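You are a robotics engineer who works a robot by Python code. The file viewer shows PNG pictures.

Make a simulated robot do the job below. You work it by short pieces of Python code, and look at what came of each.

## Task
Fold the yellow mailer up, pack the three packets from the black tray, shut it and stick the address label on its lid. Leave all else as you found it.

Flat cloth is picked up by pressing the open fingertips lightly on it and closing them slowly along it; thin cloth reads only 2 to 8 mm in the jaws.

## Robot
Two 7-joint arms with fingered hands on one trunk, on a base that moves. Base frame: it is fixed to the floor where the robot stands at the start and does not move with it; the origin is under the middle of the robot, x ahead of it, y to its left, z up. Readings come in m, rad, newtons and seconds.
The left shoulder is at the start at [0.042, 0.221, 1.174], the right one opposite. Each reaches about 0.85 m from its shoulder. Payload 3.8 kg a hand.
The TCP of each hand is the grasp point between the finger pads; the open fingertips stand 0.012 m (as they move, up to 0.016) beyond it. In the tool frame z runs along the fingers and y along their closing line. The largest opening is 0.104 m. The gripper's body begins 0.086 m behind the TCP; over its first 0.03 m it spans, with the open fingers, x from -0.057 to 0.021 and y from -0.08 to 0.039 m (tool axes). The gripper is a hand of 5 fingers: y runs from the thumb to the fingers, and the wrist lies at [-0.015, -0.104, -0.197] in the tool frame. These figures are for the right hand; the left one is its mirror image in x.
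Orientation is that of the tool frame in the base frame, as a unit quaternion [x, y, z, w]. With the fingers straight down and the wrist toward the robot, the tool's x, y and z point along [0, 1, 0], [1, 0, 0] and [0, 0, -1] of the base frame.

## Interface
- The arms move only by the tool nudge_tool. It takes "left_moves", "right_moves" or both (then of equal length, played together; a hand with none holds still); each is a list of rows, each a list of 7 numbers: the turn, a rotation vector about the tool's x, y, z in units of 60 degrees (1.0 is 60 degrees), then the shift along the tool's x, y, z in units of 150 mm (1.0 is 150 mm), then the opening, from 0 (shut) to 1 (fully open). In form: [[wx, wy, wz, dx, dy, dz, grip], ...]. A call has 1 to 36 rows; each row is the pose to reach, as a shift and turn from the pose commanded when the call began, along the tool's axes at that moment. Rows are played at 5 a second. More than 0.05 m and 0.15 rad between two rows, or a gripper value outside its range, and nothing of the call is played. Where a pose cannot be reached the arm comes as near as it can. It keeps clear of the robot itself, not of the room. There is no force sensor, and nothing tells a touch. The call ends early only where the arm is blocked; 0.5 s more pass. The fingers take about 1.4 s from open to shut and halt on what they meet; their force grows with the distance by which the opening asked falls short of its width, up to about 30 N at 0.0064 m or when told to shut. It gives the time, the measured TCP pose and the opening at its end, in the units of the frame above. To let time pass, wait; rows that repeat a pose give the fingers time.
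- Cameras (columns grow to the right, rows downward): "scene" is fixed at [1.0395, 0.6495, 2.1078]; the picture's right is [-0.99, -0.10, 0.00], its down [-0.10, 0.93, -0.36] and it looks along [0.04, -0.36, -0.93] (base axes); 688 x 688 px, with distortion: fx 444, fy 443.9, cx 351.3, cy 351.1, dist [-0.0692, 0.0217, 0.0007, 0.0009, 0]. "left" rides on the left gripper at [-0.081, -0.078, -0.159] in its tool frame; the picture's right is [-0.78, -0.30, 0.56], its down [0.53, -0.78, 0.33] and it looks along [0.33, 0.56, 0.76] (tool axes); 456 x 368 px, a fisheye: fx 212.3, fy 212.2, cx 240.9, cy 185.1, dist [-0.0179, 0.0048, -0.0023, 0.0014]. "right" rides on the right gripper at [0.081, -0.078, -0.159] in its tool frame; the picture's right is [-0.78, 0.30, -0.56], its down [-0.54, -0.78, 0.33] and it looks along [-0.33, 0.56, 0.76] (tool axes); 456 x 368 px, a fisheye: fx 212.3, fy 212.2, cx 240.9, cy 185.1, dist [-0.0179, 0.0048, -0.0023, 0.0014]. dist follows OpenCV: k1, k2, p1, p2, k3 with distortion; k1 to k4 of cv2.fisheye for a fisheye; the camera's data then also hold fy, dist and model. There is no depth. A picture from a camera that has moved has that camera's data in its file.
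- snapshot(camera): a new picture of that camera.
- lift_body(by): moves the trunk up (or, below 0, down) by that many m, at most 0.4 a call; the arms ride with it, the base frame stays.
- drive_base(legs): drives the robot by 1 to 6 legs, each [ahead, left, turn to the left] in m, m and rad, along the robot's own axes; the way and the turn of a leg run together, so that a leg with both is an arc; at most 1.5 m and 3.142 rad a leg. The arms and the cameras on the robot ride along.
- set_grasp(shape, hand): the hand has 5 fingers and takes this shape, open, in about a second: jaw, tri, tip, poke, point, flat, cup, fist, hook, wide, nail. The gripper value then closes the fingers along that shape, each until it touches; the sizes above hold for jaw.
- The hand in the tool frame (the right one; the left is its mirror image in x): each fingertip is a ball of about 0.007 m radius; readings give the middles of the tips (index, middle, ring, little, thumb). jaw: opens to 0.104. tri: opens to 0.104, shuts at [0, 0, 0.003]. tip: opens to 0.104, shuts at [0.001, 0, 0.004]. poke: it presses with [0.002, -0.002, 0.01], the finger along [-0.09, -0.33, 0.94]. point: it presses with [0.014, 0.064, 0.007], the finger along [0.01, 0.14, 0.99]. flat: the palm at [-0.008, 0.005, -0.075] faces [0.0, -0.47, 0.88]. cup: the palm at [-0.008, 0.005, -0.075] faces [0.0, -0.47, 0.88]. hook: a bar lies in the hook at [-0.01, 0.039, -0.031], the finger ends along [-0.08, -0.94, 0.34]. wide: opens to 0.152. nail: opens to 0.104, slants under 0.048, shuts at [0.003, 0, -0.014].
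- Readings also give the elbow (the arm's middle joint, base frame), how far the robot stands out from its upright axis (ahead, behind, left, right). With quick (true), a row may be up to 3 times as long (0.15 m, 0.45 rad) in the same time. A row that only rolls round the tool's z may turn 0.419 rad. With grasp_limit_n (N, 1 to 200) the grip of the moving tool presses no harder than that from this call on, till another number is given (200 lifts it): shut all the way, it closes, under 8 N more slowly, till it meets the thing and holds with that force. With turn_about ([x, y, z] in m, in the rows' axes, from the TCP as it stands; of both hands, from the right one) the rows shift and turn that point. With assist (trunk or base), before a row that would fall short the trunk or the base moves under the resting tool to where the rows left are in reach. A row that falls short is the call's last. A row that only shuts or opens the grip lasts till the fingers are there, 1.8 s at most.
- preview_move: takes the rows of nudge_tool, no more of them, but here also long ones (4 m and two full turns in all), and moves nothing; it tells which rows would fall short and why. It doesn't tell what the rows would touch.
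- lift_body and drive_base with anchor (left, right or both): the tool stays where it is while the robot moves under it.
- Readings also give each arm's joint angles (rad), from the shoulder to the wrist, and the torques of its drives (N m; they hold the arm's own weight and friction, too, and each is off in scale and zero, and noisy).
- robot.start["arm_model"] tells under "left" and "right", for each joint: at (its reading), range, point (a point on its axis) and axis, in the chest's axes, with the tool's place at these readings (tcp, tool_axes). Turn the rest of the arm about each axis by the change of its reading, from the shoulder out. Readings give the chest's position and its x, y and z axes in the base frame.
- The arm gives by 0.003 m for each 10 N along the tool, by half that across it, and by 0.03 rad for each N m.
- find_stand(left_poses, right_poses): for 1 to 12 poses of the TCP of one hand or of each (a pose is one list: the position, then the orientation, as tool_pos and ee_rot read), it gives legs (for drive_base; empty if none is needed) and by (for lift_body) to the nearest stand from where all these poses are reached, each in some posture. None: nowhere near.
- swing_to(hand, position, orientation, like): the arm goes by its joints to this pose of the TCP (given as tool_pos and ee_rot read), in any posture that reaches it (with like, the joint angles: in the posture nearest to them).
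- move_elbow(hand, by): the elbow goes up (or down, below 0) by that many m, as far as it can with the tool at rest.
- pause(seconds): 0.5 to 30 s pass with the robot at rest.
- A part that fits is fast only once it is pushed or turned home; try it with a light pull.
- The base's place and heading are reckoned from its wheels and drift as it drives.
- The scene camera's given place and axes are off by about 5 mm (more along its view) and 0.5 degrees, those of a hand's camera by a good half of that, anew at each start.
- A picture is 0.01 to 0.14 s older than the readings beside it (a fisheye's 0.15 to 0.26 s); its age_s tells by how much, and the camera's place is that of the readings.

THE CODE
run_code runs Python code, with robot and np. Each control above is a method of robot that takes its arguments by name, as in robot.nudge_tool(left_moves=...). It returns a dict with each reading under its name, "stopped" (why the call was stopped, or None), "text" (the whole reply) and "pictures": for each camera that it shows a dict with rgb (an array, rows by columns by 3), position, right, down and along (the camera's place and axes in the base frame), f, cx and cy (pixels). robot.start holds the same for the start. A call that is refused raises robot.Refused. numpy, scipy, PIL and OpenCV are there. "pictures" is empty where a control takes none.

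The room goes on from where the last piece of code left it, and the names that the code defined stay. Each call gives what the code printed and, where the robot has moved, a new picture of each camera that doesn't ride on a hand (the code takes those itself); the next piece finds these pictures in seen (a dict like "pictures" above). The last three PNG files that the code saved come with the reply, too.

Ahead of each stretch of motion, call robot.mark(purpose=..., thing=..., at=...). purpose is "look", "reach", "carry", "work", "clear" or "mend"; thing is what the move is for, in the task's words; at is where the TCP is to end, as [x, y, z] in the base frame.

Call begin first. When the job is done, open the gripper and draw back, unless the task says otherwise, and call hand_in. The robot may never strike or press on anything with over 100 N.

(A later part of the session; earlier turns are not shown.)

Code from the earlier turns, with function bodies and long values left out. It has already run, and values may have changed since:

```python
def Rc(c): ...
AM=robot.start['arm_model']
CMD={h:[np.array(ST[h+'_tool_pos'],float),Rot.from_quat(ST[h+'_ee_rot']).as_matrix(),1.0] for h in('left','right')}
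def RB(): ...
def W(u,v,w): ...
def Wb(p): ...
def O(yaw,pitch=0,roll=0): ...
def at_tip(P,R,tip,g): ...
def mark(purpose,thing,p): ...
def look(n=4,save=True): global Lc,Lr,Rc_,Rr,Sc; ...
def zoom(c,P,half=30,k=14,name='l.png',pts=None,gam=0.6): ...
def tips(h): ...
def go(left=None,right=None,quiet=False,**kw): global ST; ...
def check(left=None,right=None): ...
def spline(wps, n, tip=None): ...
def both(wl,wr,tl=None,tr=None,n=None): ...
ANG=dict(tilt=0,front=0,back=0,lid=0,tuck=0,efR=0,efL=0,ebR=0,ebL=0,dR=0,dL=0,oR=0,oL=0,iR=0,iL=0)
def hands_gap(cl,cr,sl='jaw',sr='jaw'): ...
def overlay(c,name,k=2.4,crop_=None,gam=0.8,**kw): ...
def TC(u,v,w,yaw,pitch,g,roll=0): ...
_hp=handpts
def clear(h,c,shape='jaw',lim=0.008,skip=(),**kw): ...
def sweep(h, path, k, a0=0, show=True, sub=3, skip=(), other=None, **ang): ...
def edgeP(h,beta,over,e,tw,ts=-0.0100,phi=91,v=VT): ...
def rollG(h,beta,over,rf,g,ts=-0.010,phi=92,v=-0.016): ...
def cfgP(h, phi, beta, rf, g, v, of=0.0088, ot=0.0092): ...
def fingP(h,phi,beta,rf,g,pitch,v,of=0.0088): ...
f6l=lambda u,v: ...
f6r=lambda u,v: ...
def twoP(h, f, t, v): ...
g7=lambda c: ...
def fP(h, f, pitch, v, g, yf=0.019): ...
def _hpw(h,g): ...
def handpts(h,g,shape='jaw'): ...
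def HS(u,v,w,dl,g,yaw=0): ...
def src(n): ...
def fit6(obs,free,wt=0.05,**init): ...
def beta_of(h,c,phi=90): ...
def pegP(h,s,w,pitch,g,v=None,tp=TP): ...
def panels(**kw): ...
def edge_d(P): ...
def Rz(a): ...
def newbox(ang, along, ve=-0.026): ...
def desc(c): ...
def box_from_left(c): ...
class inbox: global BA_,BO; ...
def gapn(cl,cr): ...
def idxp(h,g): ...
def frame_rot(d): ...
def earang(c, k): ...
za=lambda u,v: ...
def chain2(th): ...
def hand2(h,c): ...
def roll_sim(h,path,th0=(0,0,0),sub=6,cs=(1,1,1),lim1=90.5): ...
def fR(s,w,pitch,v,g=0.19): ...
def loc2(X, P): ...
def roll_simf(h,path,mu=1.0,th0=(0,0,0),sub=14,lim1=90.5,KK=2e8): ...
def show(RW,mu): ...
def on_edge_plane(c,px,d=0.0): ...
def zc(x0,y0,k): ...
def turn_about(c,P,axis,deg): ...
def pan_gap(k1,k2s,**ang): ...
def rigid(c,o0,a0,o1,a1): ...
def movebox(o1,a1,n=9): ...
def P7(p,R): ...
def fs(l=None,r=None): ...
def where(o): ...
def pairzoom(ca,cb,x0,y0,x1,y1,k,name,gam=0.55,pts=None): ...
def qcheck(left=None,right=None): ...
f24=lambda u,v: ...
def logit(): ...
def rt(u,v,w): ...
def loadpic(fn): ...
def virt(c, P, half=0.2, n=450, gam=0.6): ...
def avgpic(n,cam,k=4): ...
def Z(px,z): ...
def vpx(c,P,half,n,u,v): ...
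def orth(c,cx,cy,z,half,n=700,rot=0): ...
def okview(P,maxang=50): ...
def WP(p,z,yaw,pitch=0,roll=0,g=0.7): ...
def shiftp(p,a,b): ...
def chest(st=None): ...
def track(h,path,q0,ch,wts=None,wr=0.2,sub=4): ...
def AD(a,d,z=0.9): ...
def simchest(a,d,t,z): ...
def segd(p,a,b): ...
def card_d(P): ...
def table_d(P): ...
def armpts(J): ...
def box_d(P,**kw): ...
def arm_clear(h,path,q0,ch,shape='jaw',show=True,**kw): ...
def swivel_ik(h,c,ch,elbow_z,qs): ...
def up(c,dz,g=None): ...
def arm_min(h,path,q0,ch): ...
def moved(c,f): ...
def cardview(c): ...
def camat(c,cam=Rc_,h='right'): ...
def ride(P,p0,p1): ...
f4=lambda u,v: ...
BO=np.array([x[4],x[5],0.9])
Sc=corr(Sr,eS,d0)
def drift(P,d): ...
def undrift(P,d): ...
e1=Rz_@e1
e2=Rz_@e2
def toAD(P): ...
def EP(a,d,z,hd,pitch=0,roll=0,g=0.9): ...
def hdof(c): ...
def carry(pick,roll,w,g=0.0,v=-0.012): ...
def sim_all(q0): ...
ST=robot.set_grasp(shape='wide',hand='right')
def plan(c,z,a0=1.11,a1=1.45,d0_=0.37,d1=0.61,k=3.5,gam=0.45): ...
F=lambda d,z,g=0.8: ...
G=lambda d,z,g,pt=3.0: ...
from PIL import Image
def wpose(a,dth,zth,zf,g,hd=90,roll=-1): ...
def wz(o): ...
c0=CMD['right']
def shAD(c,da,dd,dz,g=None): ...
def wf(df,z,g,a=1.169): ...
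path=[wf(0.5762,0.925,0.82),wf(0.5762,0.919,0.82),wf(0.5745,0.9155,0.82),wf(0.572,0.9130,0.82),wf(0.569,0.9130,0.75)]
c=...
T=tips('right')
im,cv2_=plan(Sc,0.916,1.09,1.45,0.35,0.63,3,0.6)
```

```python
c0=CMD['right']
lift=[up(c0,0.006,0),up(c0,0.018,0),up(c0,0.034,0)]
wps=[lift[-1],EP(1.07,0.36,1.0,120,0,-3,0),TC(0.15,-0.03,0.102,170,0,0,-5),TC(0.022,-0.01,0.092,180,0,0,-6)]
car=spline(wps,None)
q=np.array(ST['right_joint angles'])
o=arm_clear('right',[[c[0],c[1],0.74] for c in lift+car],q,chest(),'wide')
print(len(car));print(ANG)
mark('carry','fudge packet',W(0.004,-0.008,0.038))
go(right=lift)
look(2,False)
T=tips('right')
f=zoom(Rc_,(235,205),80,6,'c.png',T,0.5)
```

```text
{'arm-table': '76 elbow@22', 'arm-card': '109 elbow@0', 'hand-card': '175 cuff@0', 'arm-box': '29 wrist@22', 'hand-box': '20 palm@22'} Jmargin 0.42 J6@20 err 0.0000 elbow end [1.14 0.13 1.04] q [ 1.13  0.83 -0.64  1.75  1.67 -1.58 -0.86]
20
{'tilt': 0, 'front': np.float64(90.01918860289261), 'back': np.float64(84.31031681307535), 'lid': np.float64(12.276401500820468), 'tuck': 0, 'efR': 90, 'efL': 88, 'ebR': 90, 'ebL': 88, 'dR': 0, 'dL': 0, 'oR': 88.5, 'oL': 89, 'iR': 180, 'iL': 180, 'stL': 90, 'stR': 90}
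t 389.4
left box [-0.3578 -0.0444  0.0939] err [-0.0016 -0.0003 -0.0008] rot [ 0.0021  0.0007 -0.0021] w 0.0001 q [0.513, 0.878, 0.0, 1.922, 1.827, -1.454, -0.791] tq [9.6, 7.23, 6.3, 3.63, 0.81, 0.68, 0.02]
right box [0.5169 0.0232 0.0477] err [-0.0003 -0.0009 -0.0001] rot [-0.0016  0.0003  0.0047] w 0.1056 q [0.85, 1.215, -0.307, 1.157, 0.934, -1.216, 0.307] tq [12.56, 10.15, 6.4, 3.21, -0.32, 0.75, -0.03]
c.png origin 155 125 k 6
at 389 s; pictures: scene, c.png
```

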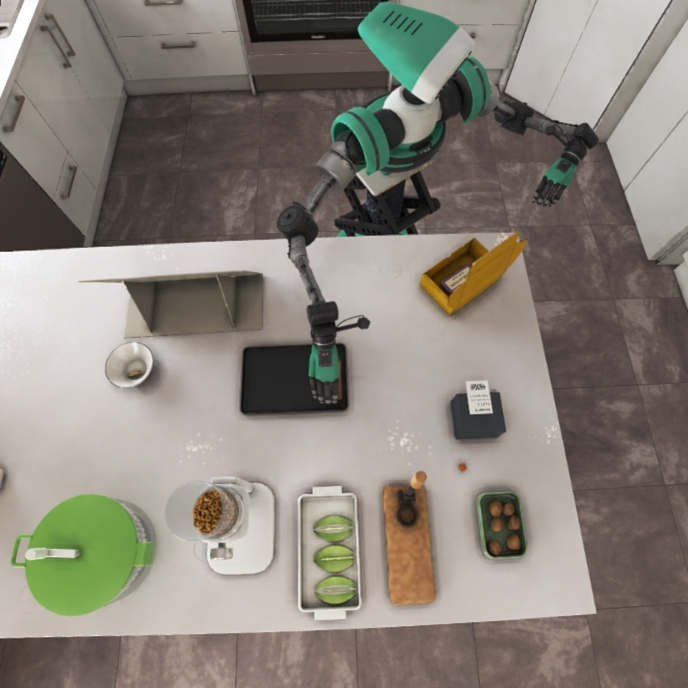

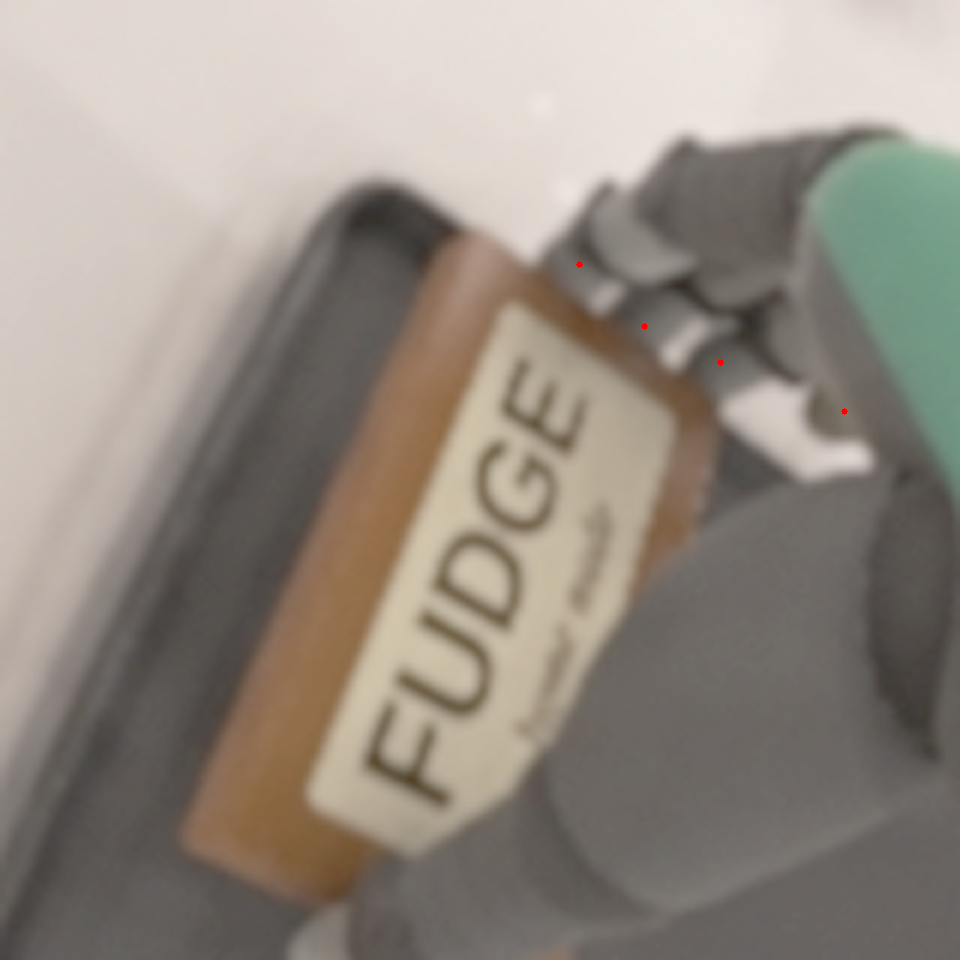

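```python
go(right=car)
look(3,False)
Image.fromarray((255*(Rc_['rgb']/255.)**0.7).astype(np.uint8)).resize((912,736)).save('r.png')
overlay(Lc,'l.png',2.2,None) if 0 else None
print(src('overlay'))
f=zoom(Lc,W(0,0,0.05),80,6,'l.png',None,0.7)
f=zoom(Sc,W(0,0,0.05),70,7,'a.png',None,0.7)
```

```text
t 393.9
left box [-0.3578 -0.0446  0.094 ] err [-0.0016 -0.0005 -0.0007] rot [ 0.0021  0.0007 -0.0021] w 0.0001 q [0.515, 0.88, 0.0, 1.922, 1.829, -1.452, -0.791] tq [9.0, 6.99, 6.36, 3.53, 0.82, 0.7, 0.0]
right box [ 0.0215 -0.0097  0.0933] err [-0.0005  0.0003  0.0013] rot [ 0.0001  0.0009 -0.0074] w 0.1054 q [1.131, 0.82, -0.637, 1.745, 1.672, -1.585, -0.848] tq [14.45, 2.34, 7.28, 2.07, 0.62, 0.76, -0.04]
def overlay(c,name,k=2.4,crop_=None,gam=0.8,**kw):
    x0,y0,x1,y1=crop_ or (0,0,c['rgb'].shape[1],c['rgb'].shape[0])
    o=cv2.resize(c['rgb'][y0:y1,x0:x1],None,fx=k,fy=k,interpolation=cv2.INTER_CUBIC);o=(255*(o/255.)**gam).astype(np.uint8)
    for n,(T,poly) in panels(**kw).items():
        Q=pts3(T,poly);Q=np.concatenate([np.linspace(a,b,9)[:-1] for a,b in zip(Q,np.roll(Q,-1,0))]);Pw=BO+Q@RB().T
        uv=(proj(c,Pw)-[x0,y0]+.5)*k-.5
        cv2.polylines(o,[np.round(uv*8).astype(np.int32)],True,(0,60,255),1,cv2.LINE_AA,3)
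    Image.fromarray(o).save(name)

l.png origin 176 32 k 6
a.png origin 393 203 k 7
at 394 s; pictures: scene, r.png, l.png, a.png
```

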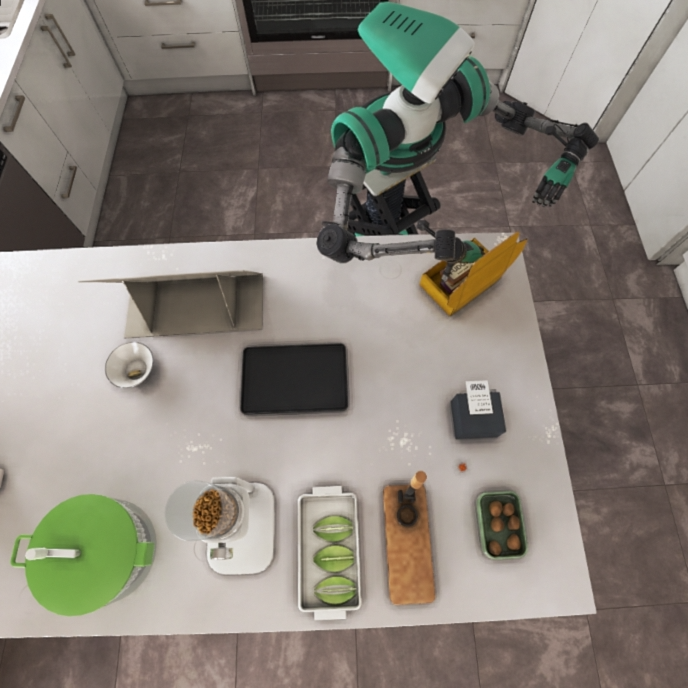

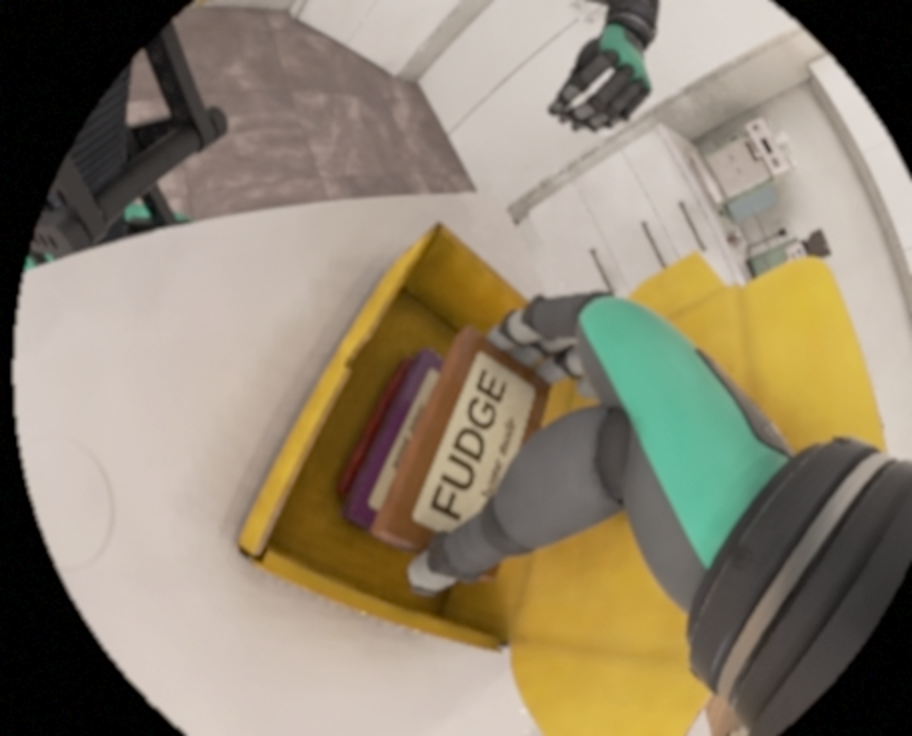

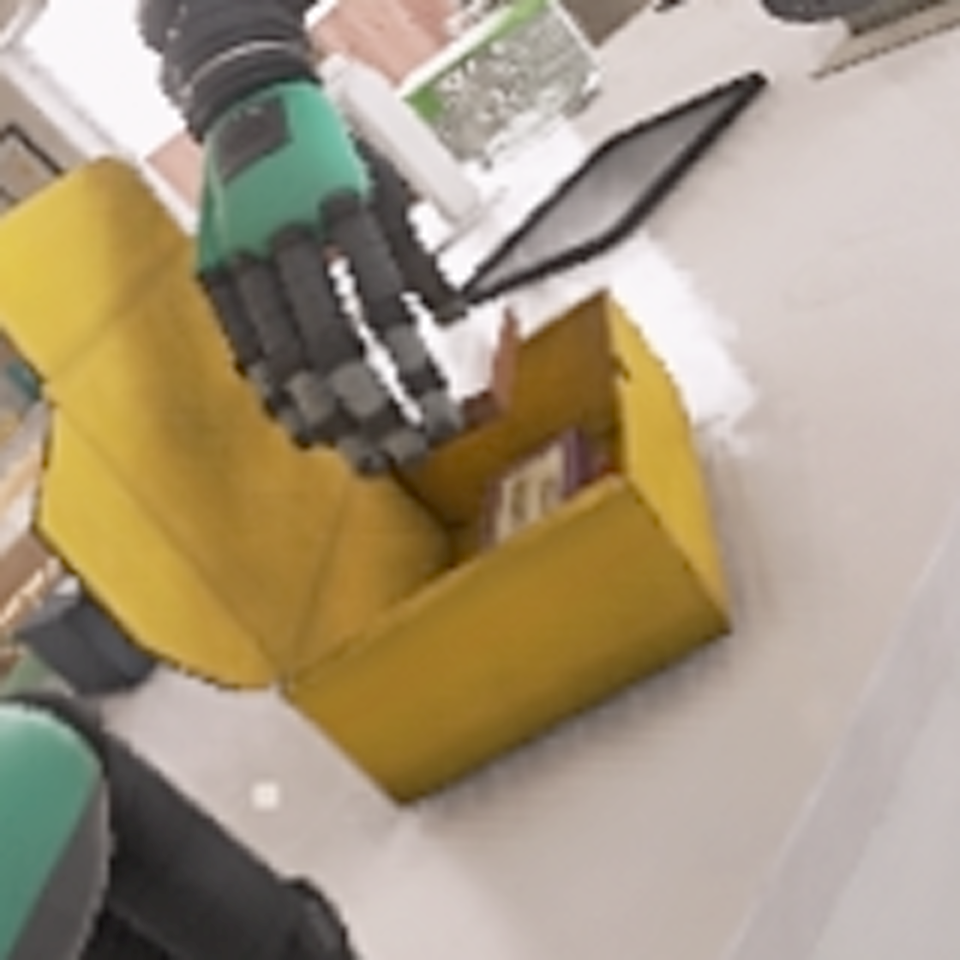

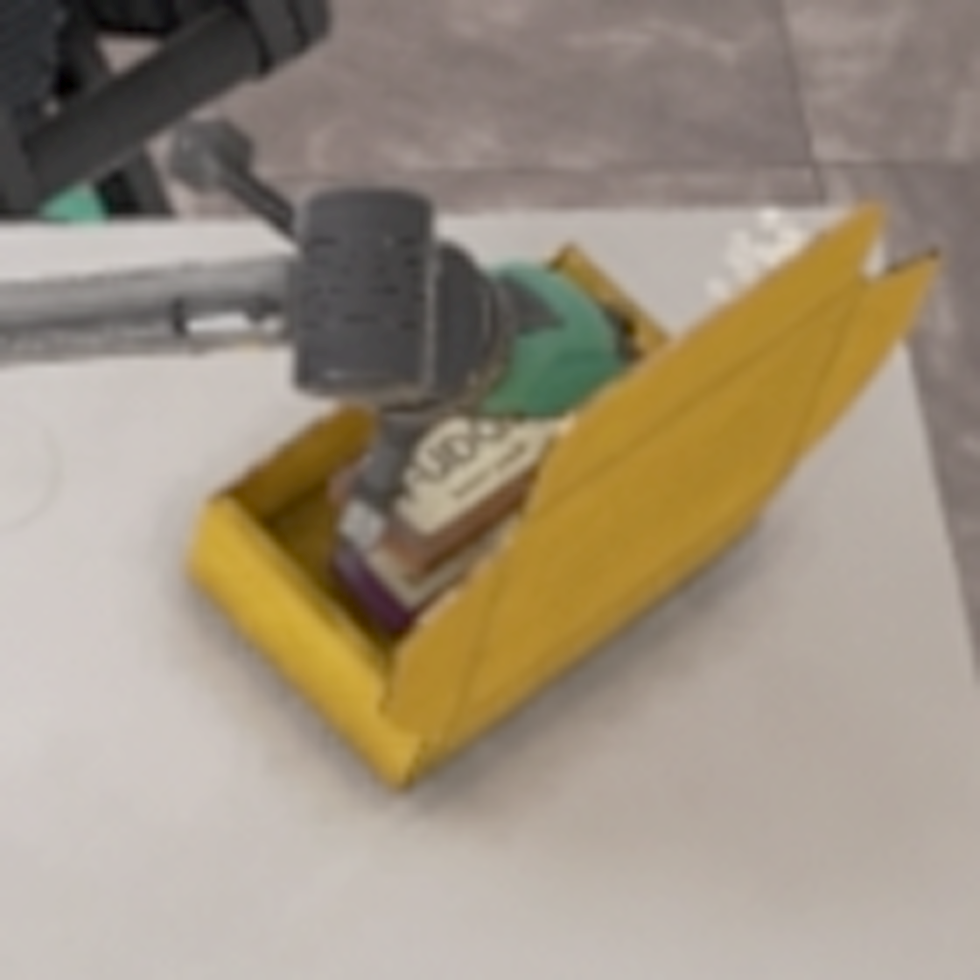

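```python
c0=CMD['right']
pl=TC(0.005,-0.008,0.038,180,0,0,-4.5)
down=spline([c0,TC(0.007,-0.009,0.065,180,0,0,-5.5),pl],5)
rel=[[pl[0],pl[1],0.84],up(pl,0.004,0.86)]
out=spline([rel[-1],TC(0.006,-0.010,0.075,180,0,0.86,-6),TC(0.02,-0.02,0.10,180,0,0.86,-7)],4)
q=np.array(ST['right_joint angles'])
o=arm_clear('right',[[c[0],c[1],0.74] for c in down]+rel+out,q,chest(),'wide')
for c in [down[-1],rel[-1]]: print(clear('right',[c[0],c[1],0.86],'wide',0.02))
```

```text
{'arm-table': '55 elbow@4', 'arm-card': '173 elbow@10', 'hand-card': '446 cam@10', 'arm-box': '4 wrist@4', 'hand-box': '17 thumb@6'} Jmargin 0.43 J6@10 err 0.0000 elbow end [1.15 0.13 1.04] q [ 1.12  0.85 -0.62  1.81  1.68 -1.58 -0.83]
['cuff-tuck(in) 19', 'thumb-efR(in) 20', 'thumb-iR(out) 16']
['cuff-tuck(in) 19', 'thumb-efR(in) 20', 'thumb-iR(out) 16']
at 394 s; pictures: none, as the robot has not moved
```

```python
pl=TC(0.005,-0.009,0.039,180,0,0,-6.5)
down=spline([c0,TC(0.007,-0.0095,0.065,180,0,0,-6.5),pl],5)
rel=[[pl[0],pl[1],0.84],up(pl,0.004,0.86)]
out=spline([rel[-1],TC(0.006,-0.011,0.075,180,0,0.86,-7),TC(0.02,-0.02,0.10,180,0,0.86,-8)],4)
o=arm_clear('right',[[c[0],c[1],0.74] for c in down]+rel+out,q,chest(),'wide')
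go(right=down+rel[:1],quiet=True)
mark('clear','fudge packet',out[-1][0])
go(right=rel[1:]+out)
look(3,False)
overlay(Rc_,'r.png',2.2)
overlay(Lc,'l.png',5,(160,20,360,200))
overlay(Sc,'a.png',6,(380,200,560,340))
```

```text
{'arm-table': '55 elbow@4', 'arm-card': '171 elbow@10', 'hand-card': '445 cam@10', 'arm-box': '11 wrist@4', 'hand-box': '17 thumb@6'} Jmargin 0.44 J6@0 err 0.0000 elbow end [1.15 0.13 1.04] q [ 1.11  0.86 -0.61  1.82  1.68 -1.56 -0.83]
t 397.6
left box [-0.3579 -0.0447  0.0939] err [-0.0017 -0.0006 -0.0008] rot [ 0.0021  0.0007 -0.0021] w 0.0001 q [0.515, 0.88, 0.0, 1.922, 1.829, -1.452, -0.791] tq [10.04, 7.24, 6.29, 3.55, 0.68, 0.7, 0.02]
right box [ 0.0194 -0.019   0.0999] err [-0.0006  0.001  -0.0001] rot [0.0031 0.004  0.0019] w 0.1313 q [1.119, 0.86, -0.627, 1.817, 1.684, -1.555, -0.836] tq [14.43, 2.58, 6.85, 1.83, 0.59, 0.56, -0.04]
at 398 s; pictures: scene, r.png, l.png, a.png
```

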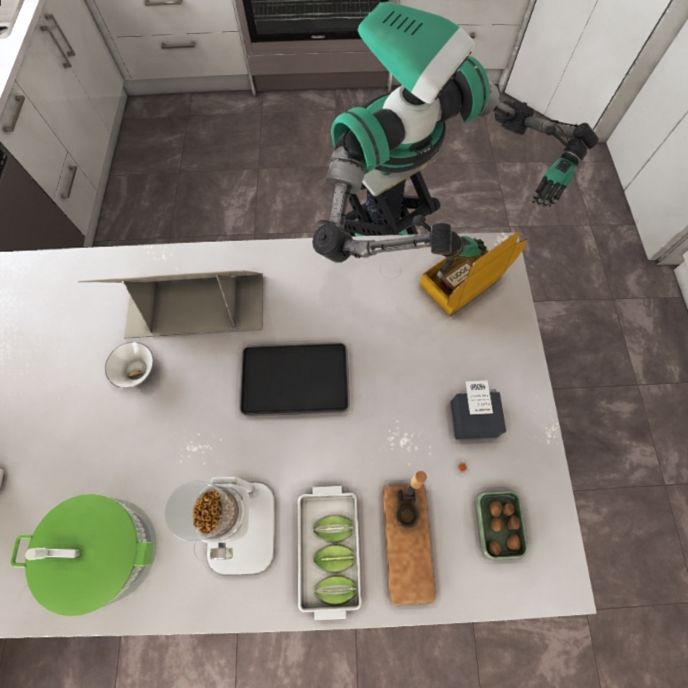

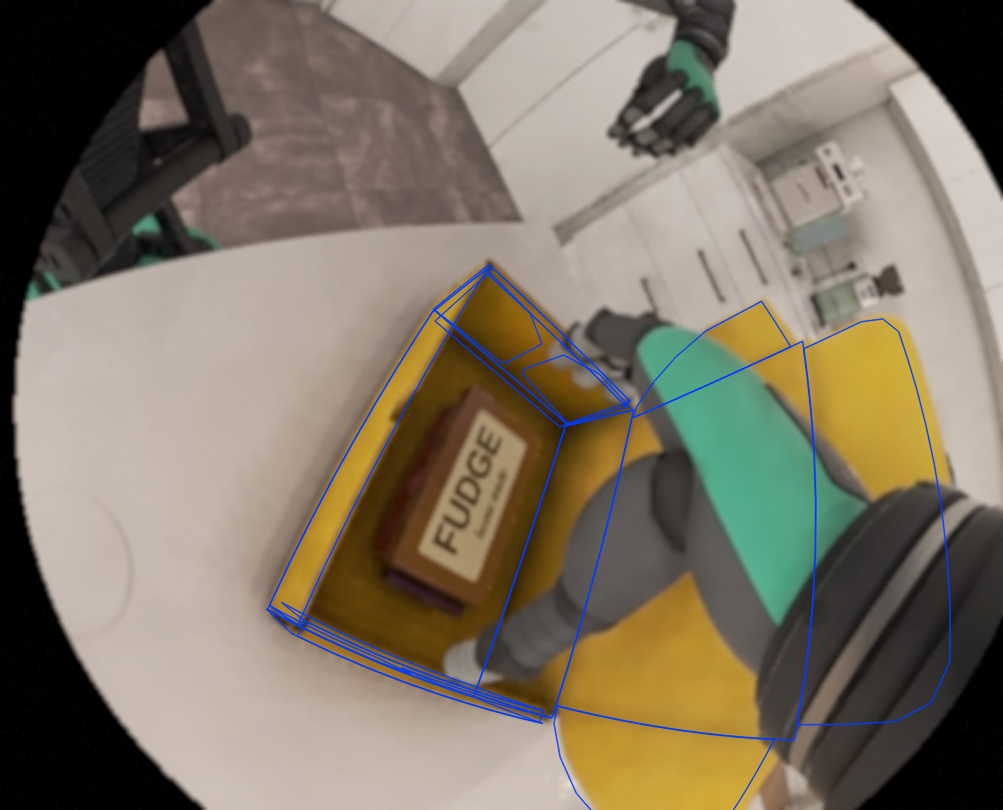

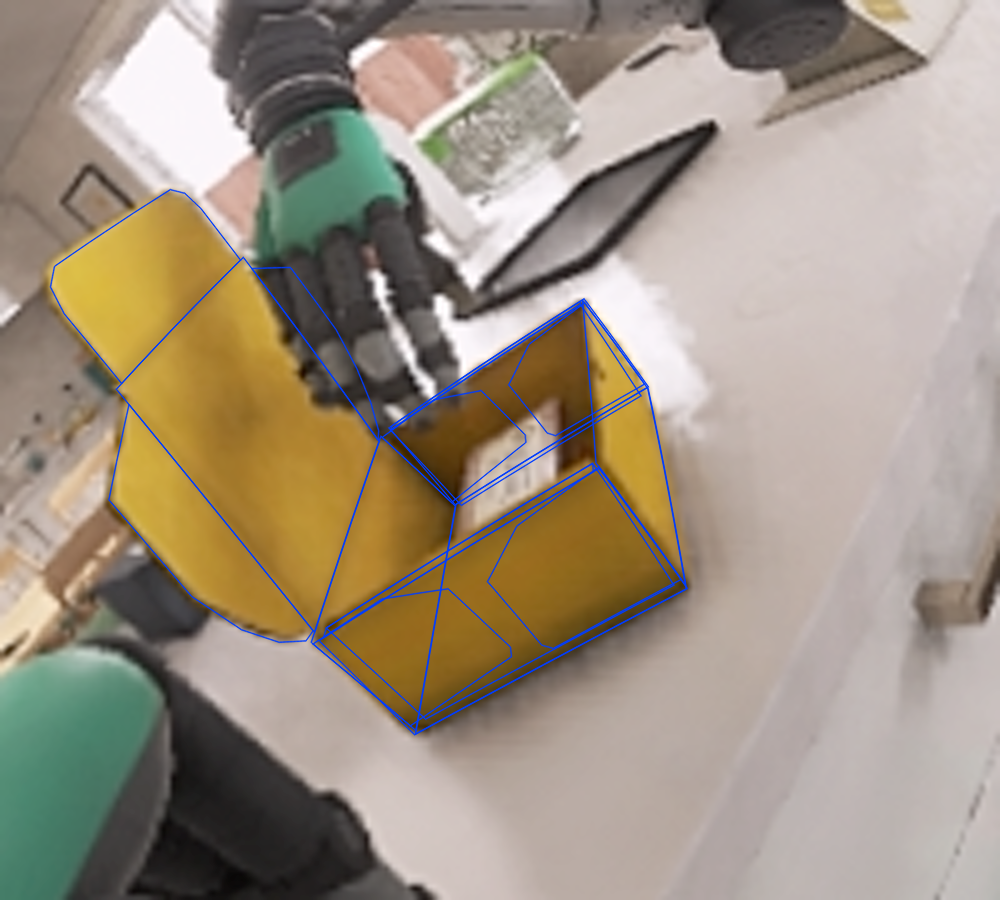

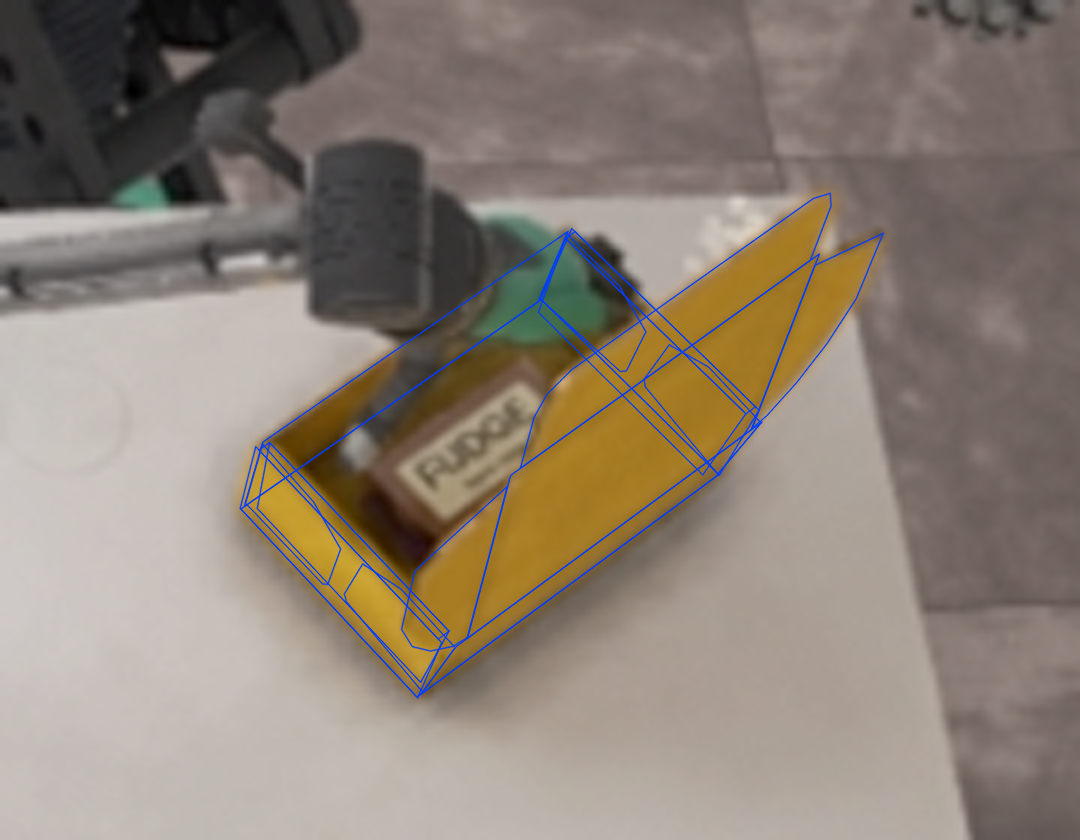

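```python
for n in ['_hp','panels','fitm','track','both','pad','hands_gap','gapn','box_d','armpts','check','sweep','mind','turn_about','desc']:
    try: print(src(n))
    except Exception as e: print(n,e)
Pn=panels()
for k in ['lid','tuck','dR','dL','front','oR']: print(k,np.round(Pn[k][1],4).tolist())
print(AM['left']['range'],AM['right']['range'])
for h in('left','right'):
    o=track(h,[CMD[h]],np.array(ST[h+'_joint angles']),chest());print(h,np.round(Wb(np.array(o[0][1])),3))
```

```text
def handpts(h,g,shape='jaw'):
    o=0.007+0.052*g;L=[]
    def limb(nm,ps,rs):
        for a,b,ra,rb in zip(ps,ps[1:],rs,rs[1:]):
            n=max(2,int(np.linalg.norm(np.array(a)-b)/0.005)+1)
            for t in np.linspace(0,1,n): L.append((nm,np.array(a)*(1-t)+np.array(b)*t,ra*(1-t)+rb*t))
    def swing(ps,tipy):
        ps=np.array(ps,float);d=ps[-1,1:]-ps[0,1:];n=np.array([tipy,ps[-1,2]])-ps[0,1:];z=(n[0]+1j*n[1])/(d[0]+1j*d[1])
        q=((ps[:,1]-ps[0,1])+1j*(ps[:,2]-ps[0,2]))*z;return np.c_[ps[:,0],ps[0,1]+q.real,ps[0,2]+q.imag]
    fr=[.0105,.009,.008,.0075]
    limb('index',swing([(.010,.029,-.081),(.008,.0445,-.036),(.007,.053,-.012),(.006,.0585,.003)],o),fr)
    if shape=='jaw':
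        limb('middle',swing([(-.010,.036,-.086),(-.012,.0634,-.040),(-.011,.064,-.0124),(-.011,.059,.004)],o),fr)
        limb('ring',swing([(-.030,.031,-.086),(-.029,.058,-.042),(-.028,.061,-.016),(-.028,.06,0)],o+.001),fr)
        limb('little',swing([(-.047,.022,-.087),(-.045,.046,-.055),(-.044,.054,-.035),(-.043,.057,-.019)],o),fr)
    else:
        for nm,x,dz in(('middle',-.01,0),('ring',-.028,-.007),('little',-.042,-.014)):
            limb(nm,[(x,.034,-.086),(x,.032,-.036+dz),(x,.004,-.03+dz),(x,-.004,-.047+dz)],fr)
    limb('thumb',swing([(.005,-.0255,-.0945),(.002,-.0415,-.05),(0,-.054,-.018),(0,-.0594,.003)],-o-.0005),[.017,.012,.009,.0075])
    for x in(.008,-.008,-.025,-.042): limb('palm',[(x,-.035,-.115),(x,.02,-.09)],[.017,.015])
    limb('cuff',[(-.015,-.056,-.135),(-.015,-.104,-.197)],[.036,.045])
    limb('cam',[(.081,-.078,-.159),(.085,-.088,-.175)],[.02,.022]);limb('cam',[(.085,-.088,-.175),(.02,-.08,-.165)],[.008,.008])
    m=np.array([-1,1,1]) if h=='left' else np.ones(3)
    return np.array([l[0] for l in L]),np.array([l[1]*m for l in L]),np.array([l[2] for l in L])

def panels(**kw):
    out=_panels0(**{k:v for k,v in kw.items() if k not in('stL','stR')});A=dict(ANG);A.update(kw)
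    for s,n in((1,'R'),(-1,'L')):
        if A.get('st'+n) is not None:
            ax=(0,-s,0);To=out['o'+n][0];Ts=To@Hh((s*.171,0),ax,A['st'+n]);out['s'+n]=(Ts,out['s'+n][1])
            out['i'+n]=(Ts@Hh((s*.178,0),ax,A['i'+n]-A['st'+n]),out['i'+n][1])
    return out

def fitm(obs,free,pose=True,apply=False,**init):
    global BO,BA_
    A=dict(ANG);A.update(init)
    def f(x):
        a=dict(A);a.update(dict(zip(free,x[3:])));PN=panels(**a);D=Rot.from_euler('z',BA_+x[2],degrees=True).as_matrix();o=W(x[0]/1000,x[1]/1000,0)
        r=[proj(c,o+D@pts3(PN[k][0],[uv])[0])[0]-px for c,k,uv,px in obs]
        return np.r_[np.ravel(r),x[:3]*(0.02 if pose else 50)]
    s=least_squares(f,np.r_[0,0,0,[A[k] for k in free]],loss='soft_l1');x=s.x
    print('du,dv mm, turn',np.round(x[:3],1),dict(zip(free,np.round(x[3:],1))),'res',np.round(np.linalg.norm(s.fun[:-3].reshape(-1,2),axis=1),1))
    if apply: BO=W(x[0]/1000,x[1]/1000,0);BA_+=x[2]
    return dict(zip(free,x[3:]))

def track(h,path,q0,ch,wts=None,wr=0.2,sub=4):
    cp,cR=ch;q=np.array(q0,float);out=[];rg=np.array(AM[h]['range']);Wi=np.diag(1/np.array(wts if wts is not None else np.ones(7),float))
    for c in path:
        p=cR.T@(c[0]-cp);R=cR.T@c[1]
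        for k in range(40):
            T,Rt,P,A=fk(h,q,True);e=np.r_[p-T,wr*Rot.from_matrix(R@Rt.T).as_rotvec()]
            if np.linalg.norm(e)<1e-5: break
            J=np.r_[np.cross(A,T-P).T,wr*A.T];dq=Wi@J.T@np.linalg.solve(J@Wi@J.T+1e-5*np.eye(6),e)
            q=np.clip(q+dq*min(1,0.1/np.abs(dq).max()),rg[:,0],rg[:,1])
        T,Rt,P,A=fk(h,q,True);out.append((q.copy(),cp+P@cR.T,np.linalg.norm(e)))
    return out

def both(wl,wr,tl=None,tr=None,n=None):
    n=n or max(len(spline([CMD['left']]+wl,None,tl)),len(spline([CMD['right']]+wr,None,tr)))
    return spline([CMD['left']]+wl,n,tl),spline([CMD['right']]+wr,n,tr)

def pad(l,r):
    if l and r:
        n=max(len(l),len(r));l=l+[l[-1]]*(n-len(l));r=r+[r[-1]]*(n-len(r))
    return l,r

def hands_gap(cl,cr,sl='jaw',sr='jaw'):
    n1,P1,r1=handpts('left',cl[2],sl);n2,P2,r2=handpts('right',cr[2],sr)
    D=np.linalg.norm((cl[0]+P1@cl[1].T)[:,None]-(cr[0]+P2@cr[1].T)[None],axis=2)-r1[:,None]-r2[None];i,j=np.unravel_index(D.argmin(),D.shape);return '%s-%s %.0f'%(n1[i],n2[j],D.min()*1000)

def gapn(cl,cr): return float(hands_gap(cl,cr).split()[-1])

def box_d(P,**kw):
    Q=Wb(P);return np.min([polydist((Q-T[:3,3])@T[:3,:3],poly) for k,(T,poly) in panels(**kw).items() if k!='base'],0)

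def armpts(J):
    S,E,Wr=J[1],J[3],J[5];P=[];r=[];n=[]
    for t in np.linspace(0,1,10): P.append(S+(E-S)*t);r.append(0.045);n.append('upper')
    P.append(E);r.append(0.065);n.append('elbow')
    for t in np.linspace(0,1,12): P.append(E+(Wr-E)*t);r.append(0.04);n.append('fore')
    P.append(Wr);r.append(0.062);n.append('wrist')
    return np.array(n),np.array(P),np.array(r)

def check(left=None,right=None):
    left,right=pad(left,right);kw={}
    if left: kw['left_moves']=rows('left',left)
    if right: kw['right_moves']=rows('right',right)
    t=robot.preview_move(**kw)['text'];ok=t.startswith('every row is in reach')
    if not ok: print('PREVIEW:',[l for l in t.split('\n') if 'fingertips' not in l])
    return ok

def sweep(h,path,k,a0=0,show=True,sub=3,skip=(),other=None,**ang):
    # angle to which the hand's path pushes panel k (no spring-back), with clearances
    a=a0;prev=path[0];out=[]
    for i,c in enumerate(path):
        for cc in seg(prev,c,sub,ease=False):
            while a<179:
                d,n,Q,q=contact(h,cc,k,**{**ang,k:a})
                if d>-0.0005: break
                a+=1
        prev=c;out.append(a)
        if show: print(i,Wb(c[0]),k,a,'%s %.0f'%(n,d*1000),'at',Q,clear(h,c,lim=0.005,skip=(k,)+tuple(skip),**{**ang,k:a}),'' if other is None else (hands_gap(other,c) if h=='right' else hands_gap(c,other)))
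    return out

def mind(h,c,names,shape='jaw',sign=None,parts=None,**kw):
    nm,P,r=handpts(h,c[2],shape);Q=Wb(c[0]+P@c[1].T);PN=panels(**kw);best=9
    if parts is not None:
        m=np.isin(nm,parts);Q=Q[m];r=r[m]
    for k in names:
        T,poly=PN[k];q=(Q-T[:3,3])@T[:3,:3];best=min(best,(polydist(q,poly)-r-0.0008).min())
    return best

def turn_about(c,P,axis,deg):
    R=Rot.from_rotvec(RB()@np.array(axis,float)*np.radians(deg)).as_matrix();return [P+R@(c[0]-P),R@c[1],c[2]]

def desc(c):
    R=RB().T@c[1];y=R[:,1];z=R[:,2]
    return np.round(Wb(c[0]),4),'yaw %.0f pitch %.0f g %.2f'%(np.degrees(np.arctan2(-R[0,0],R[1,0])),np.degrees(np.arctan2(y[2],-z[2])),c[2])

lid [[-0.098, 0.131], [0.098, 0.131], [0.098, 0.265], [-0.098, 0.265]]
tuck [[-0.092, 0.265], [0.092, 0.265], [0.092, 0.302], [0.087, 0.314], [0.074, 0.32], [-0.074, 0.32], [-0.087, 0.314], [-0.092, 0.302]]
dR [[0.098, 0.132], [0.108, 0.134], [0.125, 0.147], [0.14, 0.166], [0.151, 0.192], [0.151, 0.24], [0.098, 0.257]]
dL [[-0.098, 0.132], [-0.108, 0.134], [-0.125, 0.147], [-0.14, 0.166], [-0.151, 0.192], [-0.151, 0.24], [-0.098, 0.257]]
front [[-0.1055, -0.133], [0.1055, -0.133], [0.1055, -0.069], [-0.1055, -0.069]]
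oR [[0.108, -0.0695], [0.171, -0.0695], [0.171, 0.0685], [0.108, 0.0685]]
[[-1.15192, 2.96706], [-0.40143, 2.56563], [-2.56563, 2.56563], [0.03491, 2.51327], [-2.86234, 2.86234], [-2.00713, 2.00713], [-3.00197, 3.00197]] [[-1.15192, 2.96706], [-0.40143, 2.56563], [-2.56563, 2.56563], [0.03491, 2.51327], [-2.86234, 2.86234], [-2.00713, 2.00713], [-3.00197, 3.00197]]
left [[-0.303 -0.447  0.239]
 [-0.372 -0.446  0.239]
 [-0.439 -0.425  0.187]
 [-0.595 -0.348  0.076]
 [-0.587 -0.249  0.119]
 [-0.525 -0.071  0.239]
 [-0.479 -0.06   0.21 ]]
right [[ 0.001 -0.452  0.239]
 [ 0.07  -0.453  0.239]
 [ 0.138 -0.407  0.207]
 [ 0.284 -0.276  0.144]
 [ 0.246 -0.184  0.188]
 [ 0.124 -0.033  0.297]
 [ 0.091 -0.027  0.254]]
at 398 s; pictures: none, as the robot has not moved
```

```python
_handpts0=handpts
def handpts(h,g,shape='jaw'):
    if h=='right' and RWIDE and shape=='jaw':
        return _hpw(h,g) if g>0.68 else _hp(h,g*1.46 if g>0.02 else -0.09,'jaw')
    return _handpts0(h,g,shape)
RWIDE=True
def pp(k,x,y,off=0,**ang):
    T=panels(**ang)[k][0];return (T@np.array([x,y,off,1]))[:3]
def WB(q): return BO+RB()@np.array(q)
print(pp('tuck',0,0.32),pp('tuck',0,0.32,0.01),pp('lid',0,0.131),pp('lid',0,0.265))
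def tuckpose(phi,u=-0.045,yaw=84,pitch=60,g=0.8,l=0.014,lift=0,**ang):
    R=O(yaw,pitch);a=np.radians(pitch+11);f=np.array([0,np.sin(a),-np.cos(a)]);n=np.array([0,np.cos(a),np.sin(a)])
    e=pp('tuck',u,0.32,tuck=phi,**ang);d=(pp('tuck',u,0.30,tuck=phi,**ang)-e)/0.02;nf=(pp('tuck',u,0.32,-0.01,tuck=phi,**ang)-e)/0.01
    P=e+l*f+0.008*n if d@n<0 else e+l*d+0.0078*nf
    return at_tip(WB(P)+[0,0,lift],R,idxp('left',g),g)
tk=[tuckpose(p) for p in(0,15,30,45,60,75,90,100,108)]
sweep('left',tk,'tuck')
qL=np.array(ST['left_joint angles']);qR=np.array(ST['right_joint angles'])
h0=tuckpose(0,lift=0.016)
app=spline([CMD['left'],TC(-0.20,-0.06,0.20,55,45,0.6),shAD(h0,0,0,0.012),h0],None)
o=arm_clear('left',app+tk,qL,chest());print(len(app))
for c in app: print(desc(c),clear('left',c,lim=0.015))
```

```text
[0.     0.0534 0.2513] [0.     0.0434 0.2502] [0.     0.075  0.0636] [0.     0.0597 0.1967]
0 [-0.0536  0.0431  0.2138] tuck 2 index -0 at [-0.0454  0.0543  0.2586] [] 
1 [-0.0536  0.0291  0.2105] tuck 16 index -0 at [-0.0454  0.0403  0.2553] [] 
2 [-0.0536  0.0164  0.2037] tuck 31 index -0 at [-0.0454  0.0277  0.2485] [] 
3 [-0.0536  0.006   0.1938] tuck 46 index 0 at [-0.0454  0.0172  0.2387] [] 
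4 [-0.0536 -0.0016  0.1816] tuck 61 index 0 at [-0.0454  0.0096  0.2265] [] 
5 [-0.0536 -0.0066  0.1705] tuck 74 middle -0 at [-0.0616  0.0222  0.2106] [] 
6 [-0.0536 -0.009   0.1599] tuck 90 middle -0 at [-0.0616  0.0198  0.1999] [] 
7 [-0.0536 -0.009   0.1526] tuck 101 middle -0 at [-0.0616  0.0197  0.1926] [] 
8 [-0.0536 -0.0081  0.1468] tuck 110 middle 0 at [-0.0616  0.0206  0.1869] [] 
{'arm-table': '102 wrist@21', 'arm-card': '542 wrist@21', 'hand-card': '491 cam@21', 'arm-box': '121 wrist@21', 'hand-box': '-5 index@14'} Jmargin 0.00 J4@4 err 0.0475 elbow end [ 0.62 -0.26  0.9 ] q [ 0.7   0.11 -1.11  2.09 -0.9  -1.31  1.01]
13
(array([-0.3452, -0.0527,  0.1057]), 'yaw 17 pitch 24 g 0.06') []
(array([-0.3233, -0.0641,  0.1247]), 'yaw 24 pitch 27 g 0.18') []
(array([-0.2993, -0.0707,  0.1425]), 'yaw 30 pitch 31 g 0.28') []
(array([-0.2742, -0.0729,  0.159 ]), 'yaw 36 pitch 34 g 0.38') []
(array([-0.2487, -0.0714,  0.1741]), 'yaw 43 pitch 38 g 0.46') []
(array([-0.2236, -0.0669,  0.1879]), 'yaw 49 pitch 42 g 0.54') []
(array([-0.1998, -0.0599,  0.2001]), 'yaw 55 pitch 45 g 0.60') []
(array([-0.1687, -0.0429,  0.2119]), 'yaw 61 pitch 48 g 0.66') []
(array([-0.1354, -0.0199,  0.2217]), 'yaw 66 pitch 51 g 0.71') []
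(array([-0.1027,  0.0044,  0.2302]), 'yaw 71 pitch 53 g 0.75') []
(array([-0.0708,  0.0293,  0.2379]), 'yaw 77 pitch 56 g 0.78') []
(array([-0.0538,  0.0429,  0.2417]), 'yaw 83 pitch 60 g 0.80') []
(array([-0.0536,  0.0431,  0.2298]), 'yaw 84 pitch 60 g 0.80') ['index-tuck(out) 14']
at 398 s; pictures: none, as the robot has not moved
```

```python
app=spline([CMD['left'],TC(-0.275,0.005,0.165,35,32,0.45),TC(-0.16,0.035,0.225,62,48,0.75),shAD(h0,0,0,0.010),h0],None)
o=arm_clear('left',app+tk,qL,chest());print(len(app),np.round([x[0][3] for x in o],2))
for c in app: print(desc(c),clear('left',c,lim=0.015))
def flappose(h,phi,y=0.216,psi=118,pitch=45,l=0.017,out=0,g=0.0,**ang):
    s=1 if h=='right' else -1;k='dR' if s>0 else 'dL';A={**ang,k:phi}
    yaw=psi if s>0 else 180-psi;R=O(yaw,pitch)
    f=np.array([np.cos(np.radians(yaw)),np.sin(np.radians(yaw)),0]);n=s*np.array([f[1],-f[0],0])
    e=pp(k,s*0.151,y,**A);d=(pp(k,s*0.131,y,**A)-e)/0.02;nf=(pp(k,s*0.151,y,-0.01,**A)-e)/0.01
    P=e+l*f+0.0088*n if d@n<0 else e+l*d+0.0082*nf
    return at_tip(WB(P+out*n),R,np.array([0.006*s,0.004,0.003]),g)
for h,k in(('right','dR'),('left','dL')):
    fp=[flappose(h,p,tuck=60) for p in(0,15,30,45,60,75,90,98)]
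    sweep(h,fp,k,tuck=60)
lid0=ANG['lid']
for th in(84,70,55,45,38):
    A=dict(lid=180-ANG['back']-th,tuck=60,dL=98,dR=98)
    B={k:v for k,v in A.items() if k not in('dL','dR')}
    cl,cr=flappose('left',98,**B),flappose('right',98,**B)
    print(th,desc(cl),desc(cr),clear('left',cl,lim=0.012,**A),clear('right',cr,lim=0.012,**A),hands_gap(cl,cr))
```

```text
{'arm-table': '102 wrist@20', 'arm-card': '542 wrist@20', 'hand-card': '491 cam@20', 'arm-box': '121 wrist@20', 'hand-box': '-5 index@13'} Jmargin 0.24 J4@6 err 0.0000 elbow end [ 0.62 -0.26  0.89] q [ 0.68  0.1  -1.1   2.09 -0.91 -1.3   0.99]
12 [1.95 2.01 2.07 2.13 2.19 2.25 2.28 2.27 2.22 2.11 2.   1.99 1.99 2.03 2.06 2.08 2.1  2.1  2.1  2.09 2.09]
(array([-0.3421, -0.0338,  0.1088]), 'yaw 18 pitch 24 g 0.09') []
(array([-0.3161, -0.0169,  0.1328]), 'yaw 24 pitch 27 g 0.25') []
(array([-0.29  , -0.0024,  0.1542]), 'yaw 31 pitch 30 g 0.39') []
(array([-0.2642,  0.0097,  0.1724]), 'yaw 38 pitch 34 g 0.49') []
(array([-0.2378,  0.0188,  0.1897]), 'yaw 44 pitch 37 g 0.58') []
(array([-0.2108,  0.0256,  0.2055]), 'yaw 50 pitch 41 g 0.66') []
(array([-0.1829,  0.031 ,  0.2181]), 'yaw 57 pitch 45 g 0.72') []
(array([-0.1537,  0.036 ,  0.2263]), 'yaw 63 pitch 49 g 0.75') []
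(array([-0.1146,  0.0398,  0.2326]), 'yaw 70 pitch 52 g 0.78') []
(array([-0.0754,  0.0422,  0.2374]), 'yaw 76 pitch 56 g 0.79') []
(array([-0.0541,  0.043 ,  0.2397]), 'yaw 83 pitch 59 g 0.80') []
(array([-0.0536,  0.0431,  0.2298]), 'yaw 84 pitch 60 g 0.80') ['index-tuck(out) 14']
0 [0.1584 0.0829 0.1473] dR 0 index 1 at [0.1567 0.0699 0.1742] [] 
1 [0.1568 0.0692 0.1457] dR 14 index 0 at [0.1551 0.0562 0.1726] [] 
2 [0.1517 0.0564 0.1443] dR 29 index 0 at [0.15   0.0434 0.1711] [] 
3 [0.1435 0.0454 0.143 ] dR 44 index -0 at [0.1418 0.0324 0.1699] [] 
4 [0.1326 0.0369 0.142 ] dR 60 index 0 at [0.1309 0.0239 0.1689] [] 
5 [0.1236 0.0307 0.1435] dR 73 index -0 at [0.1166 0.0312 0.143 ] [] 
6 [0.1146 0.0272 0.1431] dR 88 index -0 at [0.1076 0.0277 0.1426] [] 
7 [0.1095 0.0263 0.143 ] dR 96 index 0 at [0.1025 0.0268 0.1425] [] 
0 [-0.1584  0.0829  0.1473] dL 0 index 1 at [-0.1567  0.0699  0.1742] [] 
1 [-0.1568  0.0692  0.1457] dL 14 index 0 at [-0.1551  0.0562  0.1726] [] 
2 [-0.1517  0.0564  0.1443] dL 29 index 0 at [-0.15    0.0434  0.1711] [] 
3 [-0.1435  0.0454  0.143 ] dL 44 index -0 at [-0.1418  0.0324  0.1699] [] 
4 [-0.1326  0.0369  0.142 ] dL 60 index 0 at [-0.1309  0.0239  0.1689] [] 
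5 [-0.1236  0.0307  0.1435] dL 73 index -0 at [-0.1166  0.0312  0.143 ] [] 
6 [-0.1146  0.0272  0.1431] dL 88 index -0 at [-0.1076  0.0277  0.1426] [] 
7 [-0.1095  0.0263  0.143 ] dL 96 index 0 at [-0.1025  0.0268  0.1425] [] 
84 (array([-0.1095,  0.0271,  0.1435]), 'yaw 62 pitch 45 g 0.00') (array([0.1095, 0.0271, 0.1435]), 'yaw 118 pitch 45 g 0.00') ['index-dL(out) 1', 'thumb-dL(out) 8'] ['index-dR(out) 1', 'thumb-dR(out) 8'] index-index 190
70 (array([-0.1095,  0.0089,  0.13  ]), 'yaw 62 pitch 45 g 0.00') (array([0.1095, 0.0089, 0.13  ]), 'yaw 118 pitch 45 g 0.00') ['index-dL(out) 1', 'thumb-dL(out) 9'] ['index-dR(out) 1', 'thumb-dR(out) 9'] index-index 190
55 (array([-0.1095, -0.0063,  0.1112]), 'yaw 62 pitch 45 g 0.00') (array([ 0.1095, -0.0063,  0.1112]), 'yaw 118 pitch 45 g 0.00') ['index-tuck(in) 11', 'index-dL(out) 1', 'middle-dL(out) 12', 'thumb-dL(out) 9'] ['index-tuck(in) 11', 'index-dR(out) 1', 'middle-dR(out) 12', 'thumb-dR(out) 9'] index-index 190
45 (array([-0.1095, -0.0135,  0.0968]), 'yaw 62 pitch 45 g 0.00') (array([ 0.1095, -0.0135,  0.0968]), 'yaw 118 pitch 45 g 0.00') ['index-tuck(in) 11', 'index-dL(out) 1', 'middle-dL(out) 12', 'thumb-dL(out) 9'] ['index-tuck(in) 11', 'index-dR(out) 1', 'middle-dR(out) 12', 'thumb-dR(out) 9'] index-index 190
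38 (array([-0.1095, -0.017 ,  0.086 ]), 'yaw 62 pitch 45 g 0.00') (array([ 0.1095, -0.017 ,  0.086 ]), 'yaw 118 pitch 45 g 0.00') ['index-lid(in) 10', 'middle-lid(in) 12', 'index-tuck(in) 11', 'index-dL(out) 1', 'middle-dL(out) 12', 'thumb-dL(out) 9', 'thumb-oL(out) 10', 'thumb-sL(out) 10', 'thumb-iL(in) 11'] ['index-lid(in) 10', 'middle-lid(in) 12', 'index-tuck(in) 11', 'index-dR(out) 1', 'middle-dR(out) 12', 'thumb-dR(out) 9', 'thumb-oR(in) 10', 'thumb-sR(out) 10', 'thumb-iR(in) 11'] index-index 190
at 398 s; pictures: none, as the robot has not moved
```

```python
sbR=flappose('right',0,y=0.209,out=0.016)
wr=[TC(0.09,-0.035,0.118,165,12,0.55,-5),TC(0.175,-0.005,0.135,138,32,0.15),TC(0.185,0.06,0.14,122,43,0.0),sbR]
wl=[TC(-0.275,0.005,0.165,35,32,0.45),TC(-0.16,0.035,0.225,62,48,0.75),shAD(h0,0,0,0.010),h0]
pl_,pr_=both(wl,wr)
o=arm_clear('right',pr_,qR,chest());print(len(pl_))
for a,b in zip(pl_,pr_): print(desc(b),clear('right',b,lim=0.02),hands_gap(a,b))
print(check(left=pl_+tk[:],right=pr_))
```

```text
{'arm-table': '80 elbow@0', 'arm-card': '108 elbow@3', 'hand-card': '228 cuff@7', 'arm-box': '63 wrist@0', 'hand-box': '16 index@11'} Jmargin 0.49 J6@0 err 0.0000 elbow end [1.28 0.05 1.06] q [ 0.37  1.28 -0.13  1.84  1.92 -0.36 -0.6 ]
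12
(array([ 0.0364, -0.0253,  0.1044]), 'yaw 177 pitch 3 g 0.79') [] middle-middle 277
(array([ 0.0647, -0.0328,  0.1117]), 'yaw 171 pitch 7 g 0.67') [] index-middle 287
(array([ 0.0886, -0.0351,  0.1177]), 'yaw 165 pitch 12 g 0.56') [] index-middle 292
(array([ 0.1089, -0.0328,  0.1223]), 'yaw 160 pitch 16 g 0.46') [] index-middle 296
(array([ 0.1288, -0.0291,  0.1264]), 'yaw 154 pitch 20 g 0.37') [] index-middle 301
(array([ 0.1475, -0.0233,  0.1299]), 'yaw 148 pitch 25 g 0.28') [] index-middle 305
(array([ 0.164 , -0.0146,  0.133 ]), 'yaw 142 pitch 29 g 0.20') [] index-middle 306
(array([ 0.1773, -0.0021,  0.1355]), 'yaw 137 pitch 33 g 0.14') [] index-middle 303
(array([0.1847, 0.018 , 0.1377]), 'yaw 131 pitch 37 g 0.06') [] index-middle 281
(array([0.1862, 0.0441, 0.1394]), 'yaw 125 pitch 41 g 0.01') [] cam-cam 217
(array([0.1795, 0.0764, 0.1403]), 'yaw 120 pitch 44 g 0.00') ['index-dR(out) 16'] cam-cam 156
(array([0.1725, 0.0912, 0.1404]), 'yaw 118 pitch 45 g 0.00') ['index-dR(out) 15'] cam-cam 141
True
at 398 s; pictures: scene
```

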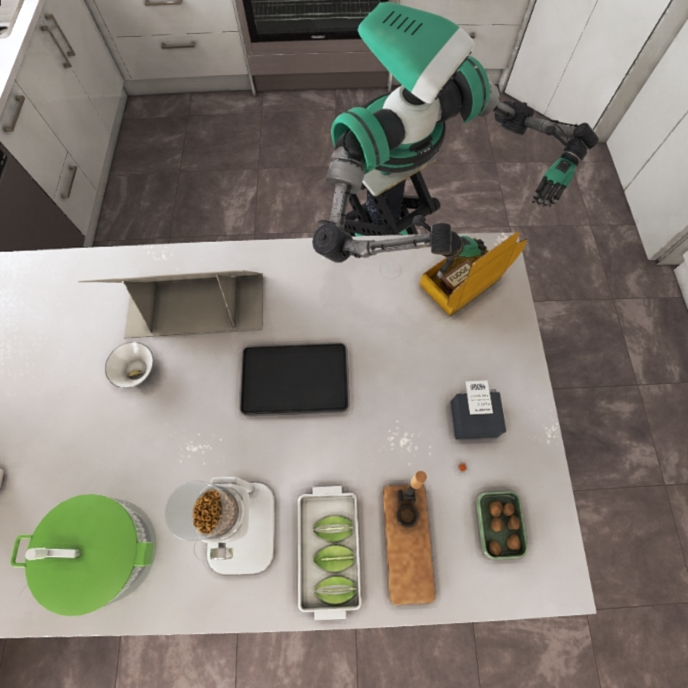

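```python
mark('reach','mailer tuck flap',h0[0])
go(left=pl_,right=pr_)
look(3,False)
overlay(Rc_,'r.png',2.2)
overlay(Lc,'l.png',2.2)
overlay(Sc,'a.png',6,(380,200,560,340))
print(Wb(tips('left')));print(Wb(tips('right')))
```

```text
t 400.5
left box [-0.0556  0.044   0.229 ] err [-0.002   0.001  -0.0008] rot [0.0066 0.0003 0.0008] w 0.0805 q [1.018, 0.089, -1.028, 1.993, -0.6, -1.379, 0.965] tq [11.48, -2.88, 5.52, 4.68, -0.84, 0.71, -0.09]
right box [0.1719 0.0911 0.1405] err [-0.0007 -0.0001  0.0001] rot [0.0028 0.0035 0.001 ] w 0.0 q [0.367, 1.274, -0.127, 1.84, 1.916, -0.367, -0.599] tq [10.45, 8.79, 7.81, 1.49, 0.2, 0.94, -0.03]
[[-0.047   0.0704  0.2687]
 [-0.0641  0.0724  0.2693]
 [-0.0812  0.0709  0.2718]
 [-0.0976  0.0593  0.2789]
 [-0.0583  0.0212  0.1845]]
[[0.164  0.0937 0.1405]
 [0.1791 0.1008 0.14  ]
 [0.1955 0.1072 0.1433]
 [0.2113 0.1075 0.1524]
 [0.1731 0.0882 0.1328]]
at 400 s; pictures: scene, r.png, l.png, a.png
```

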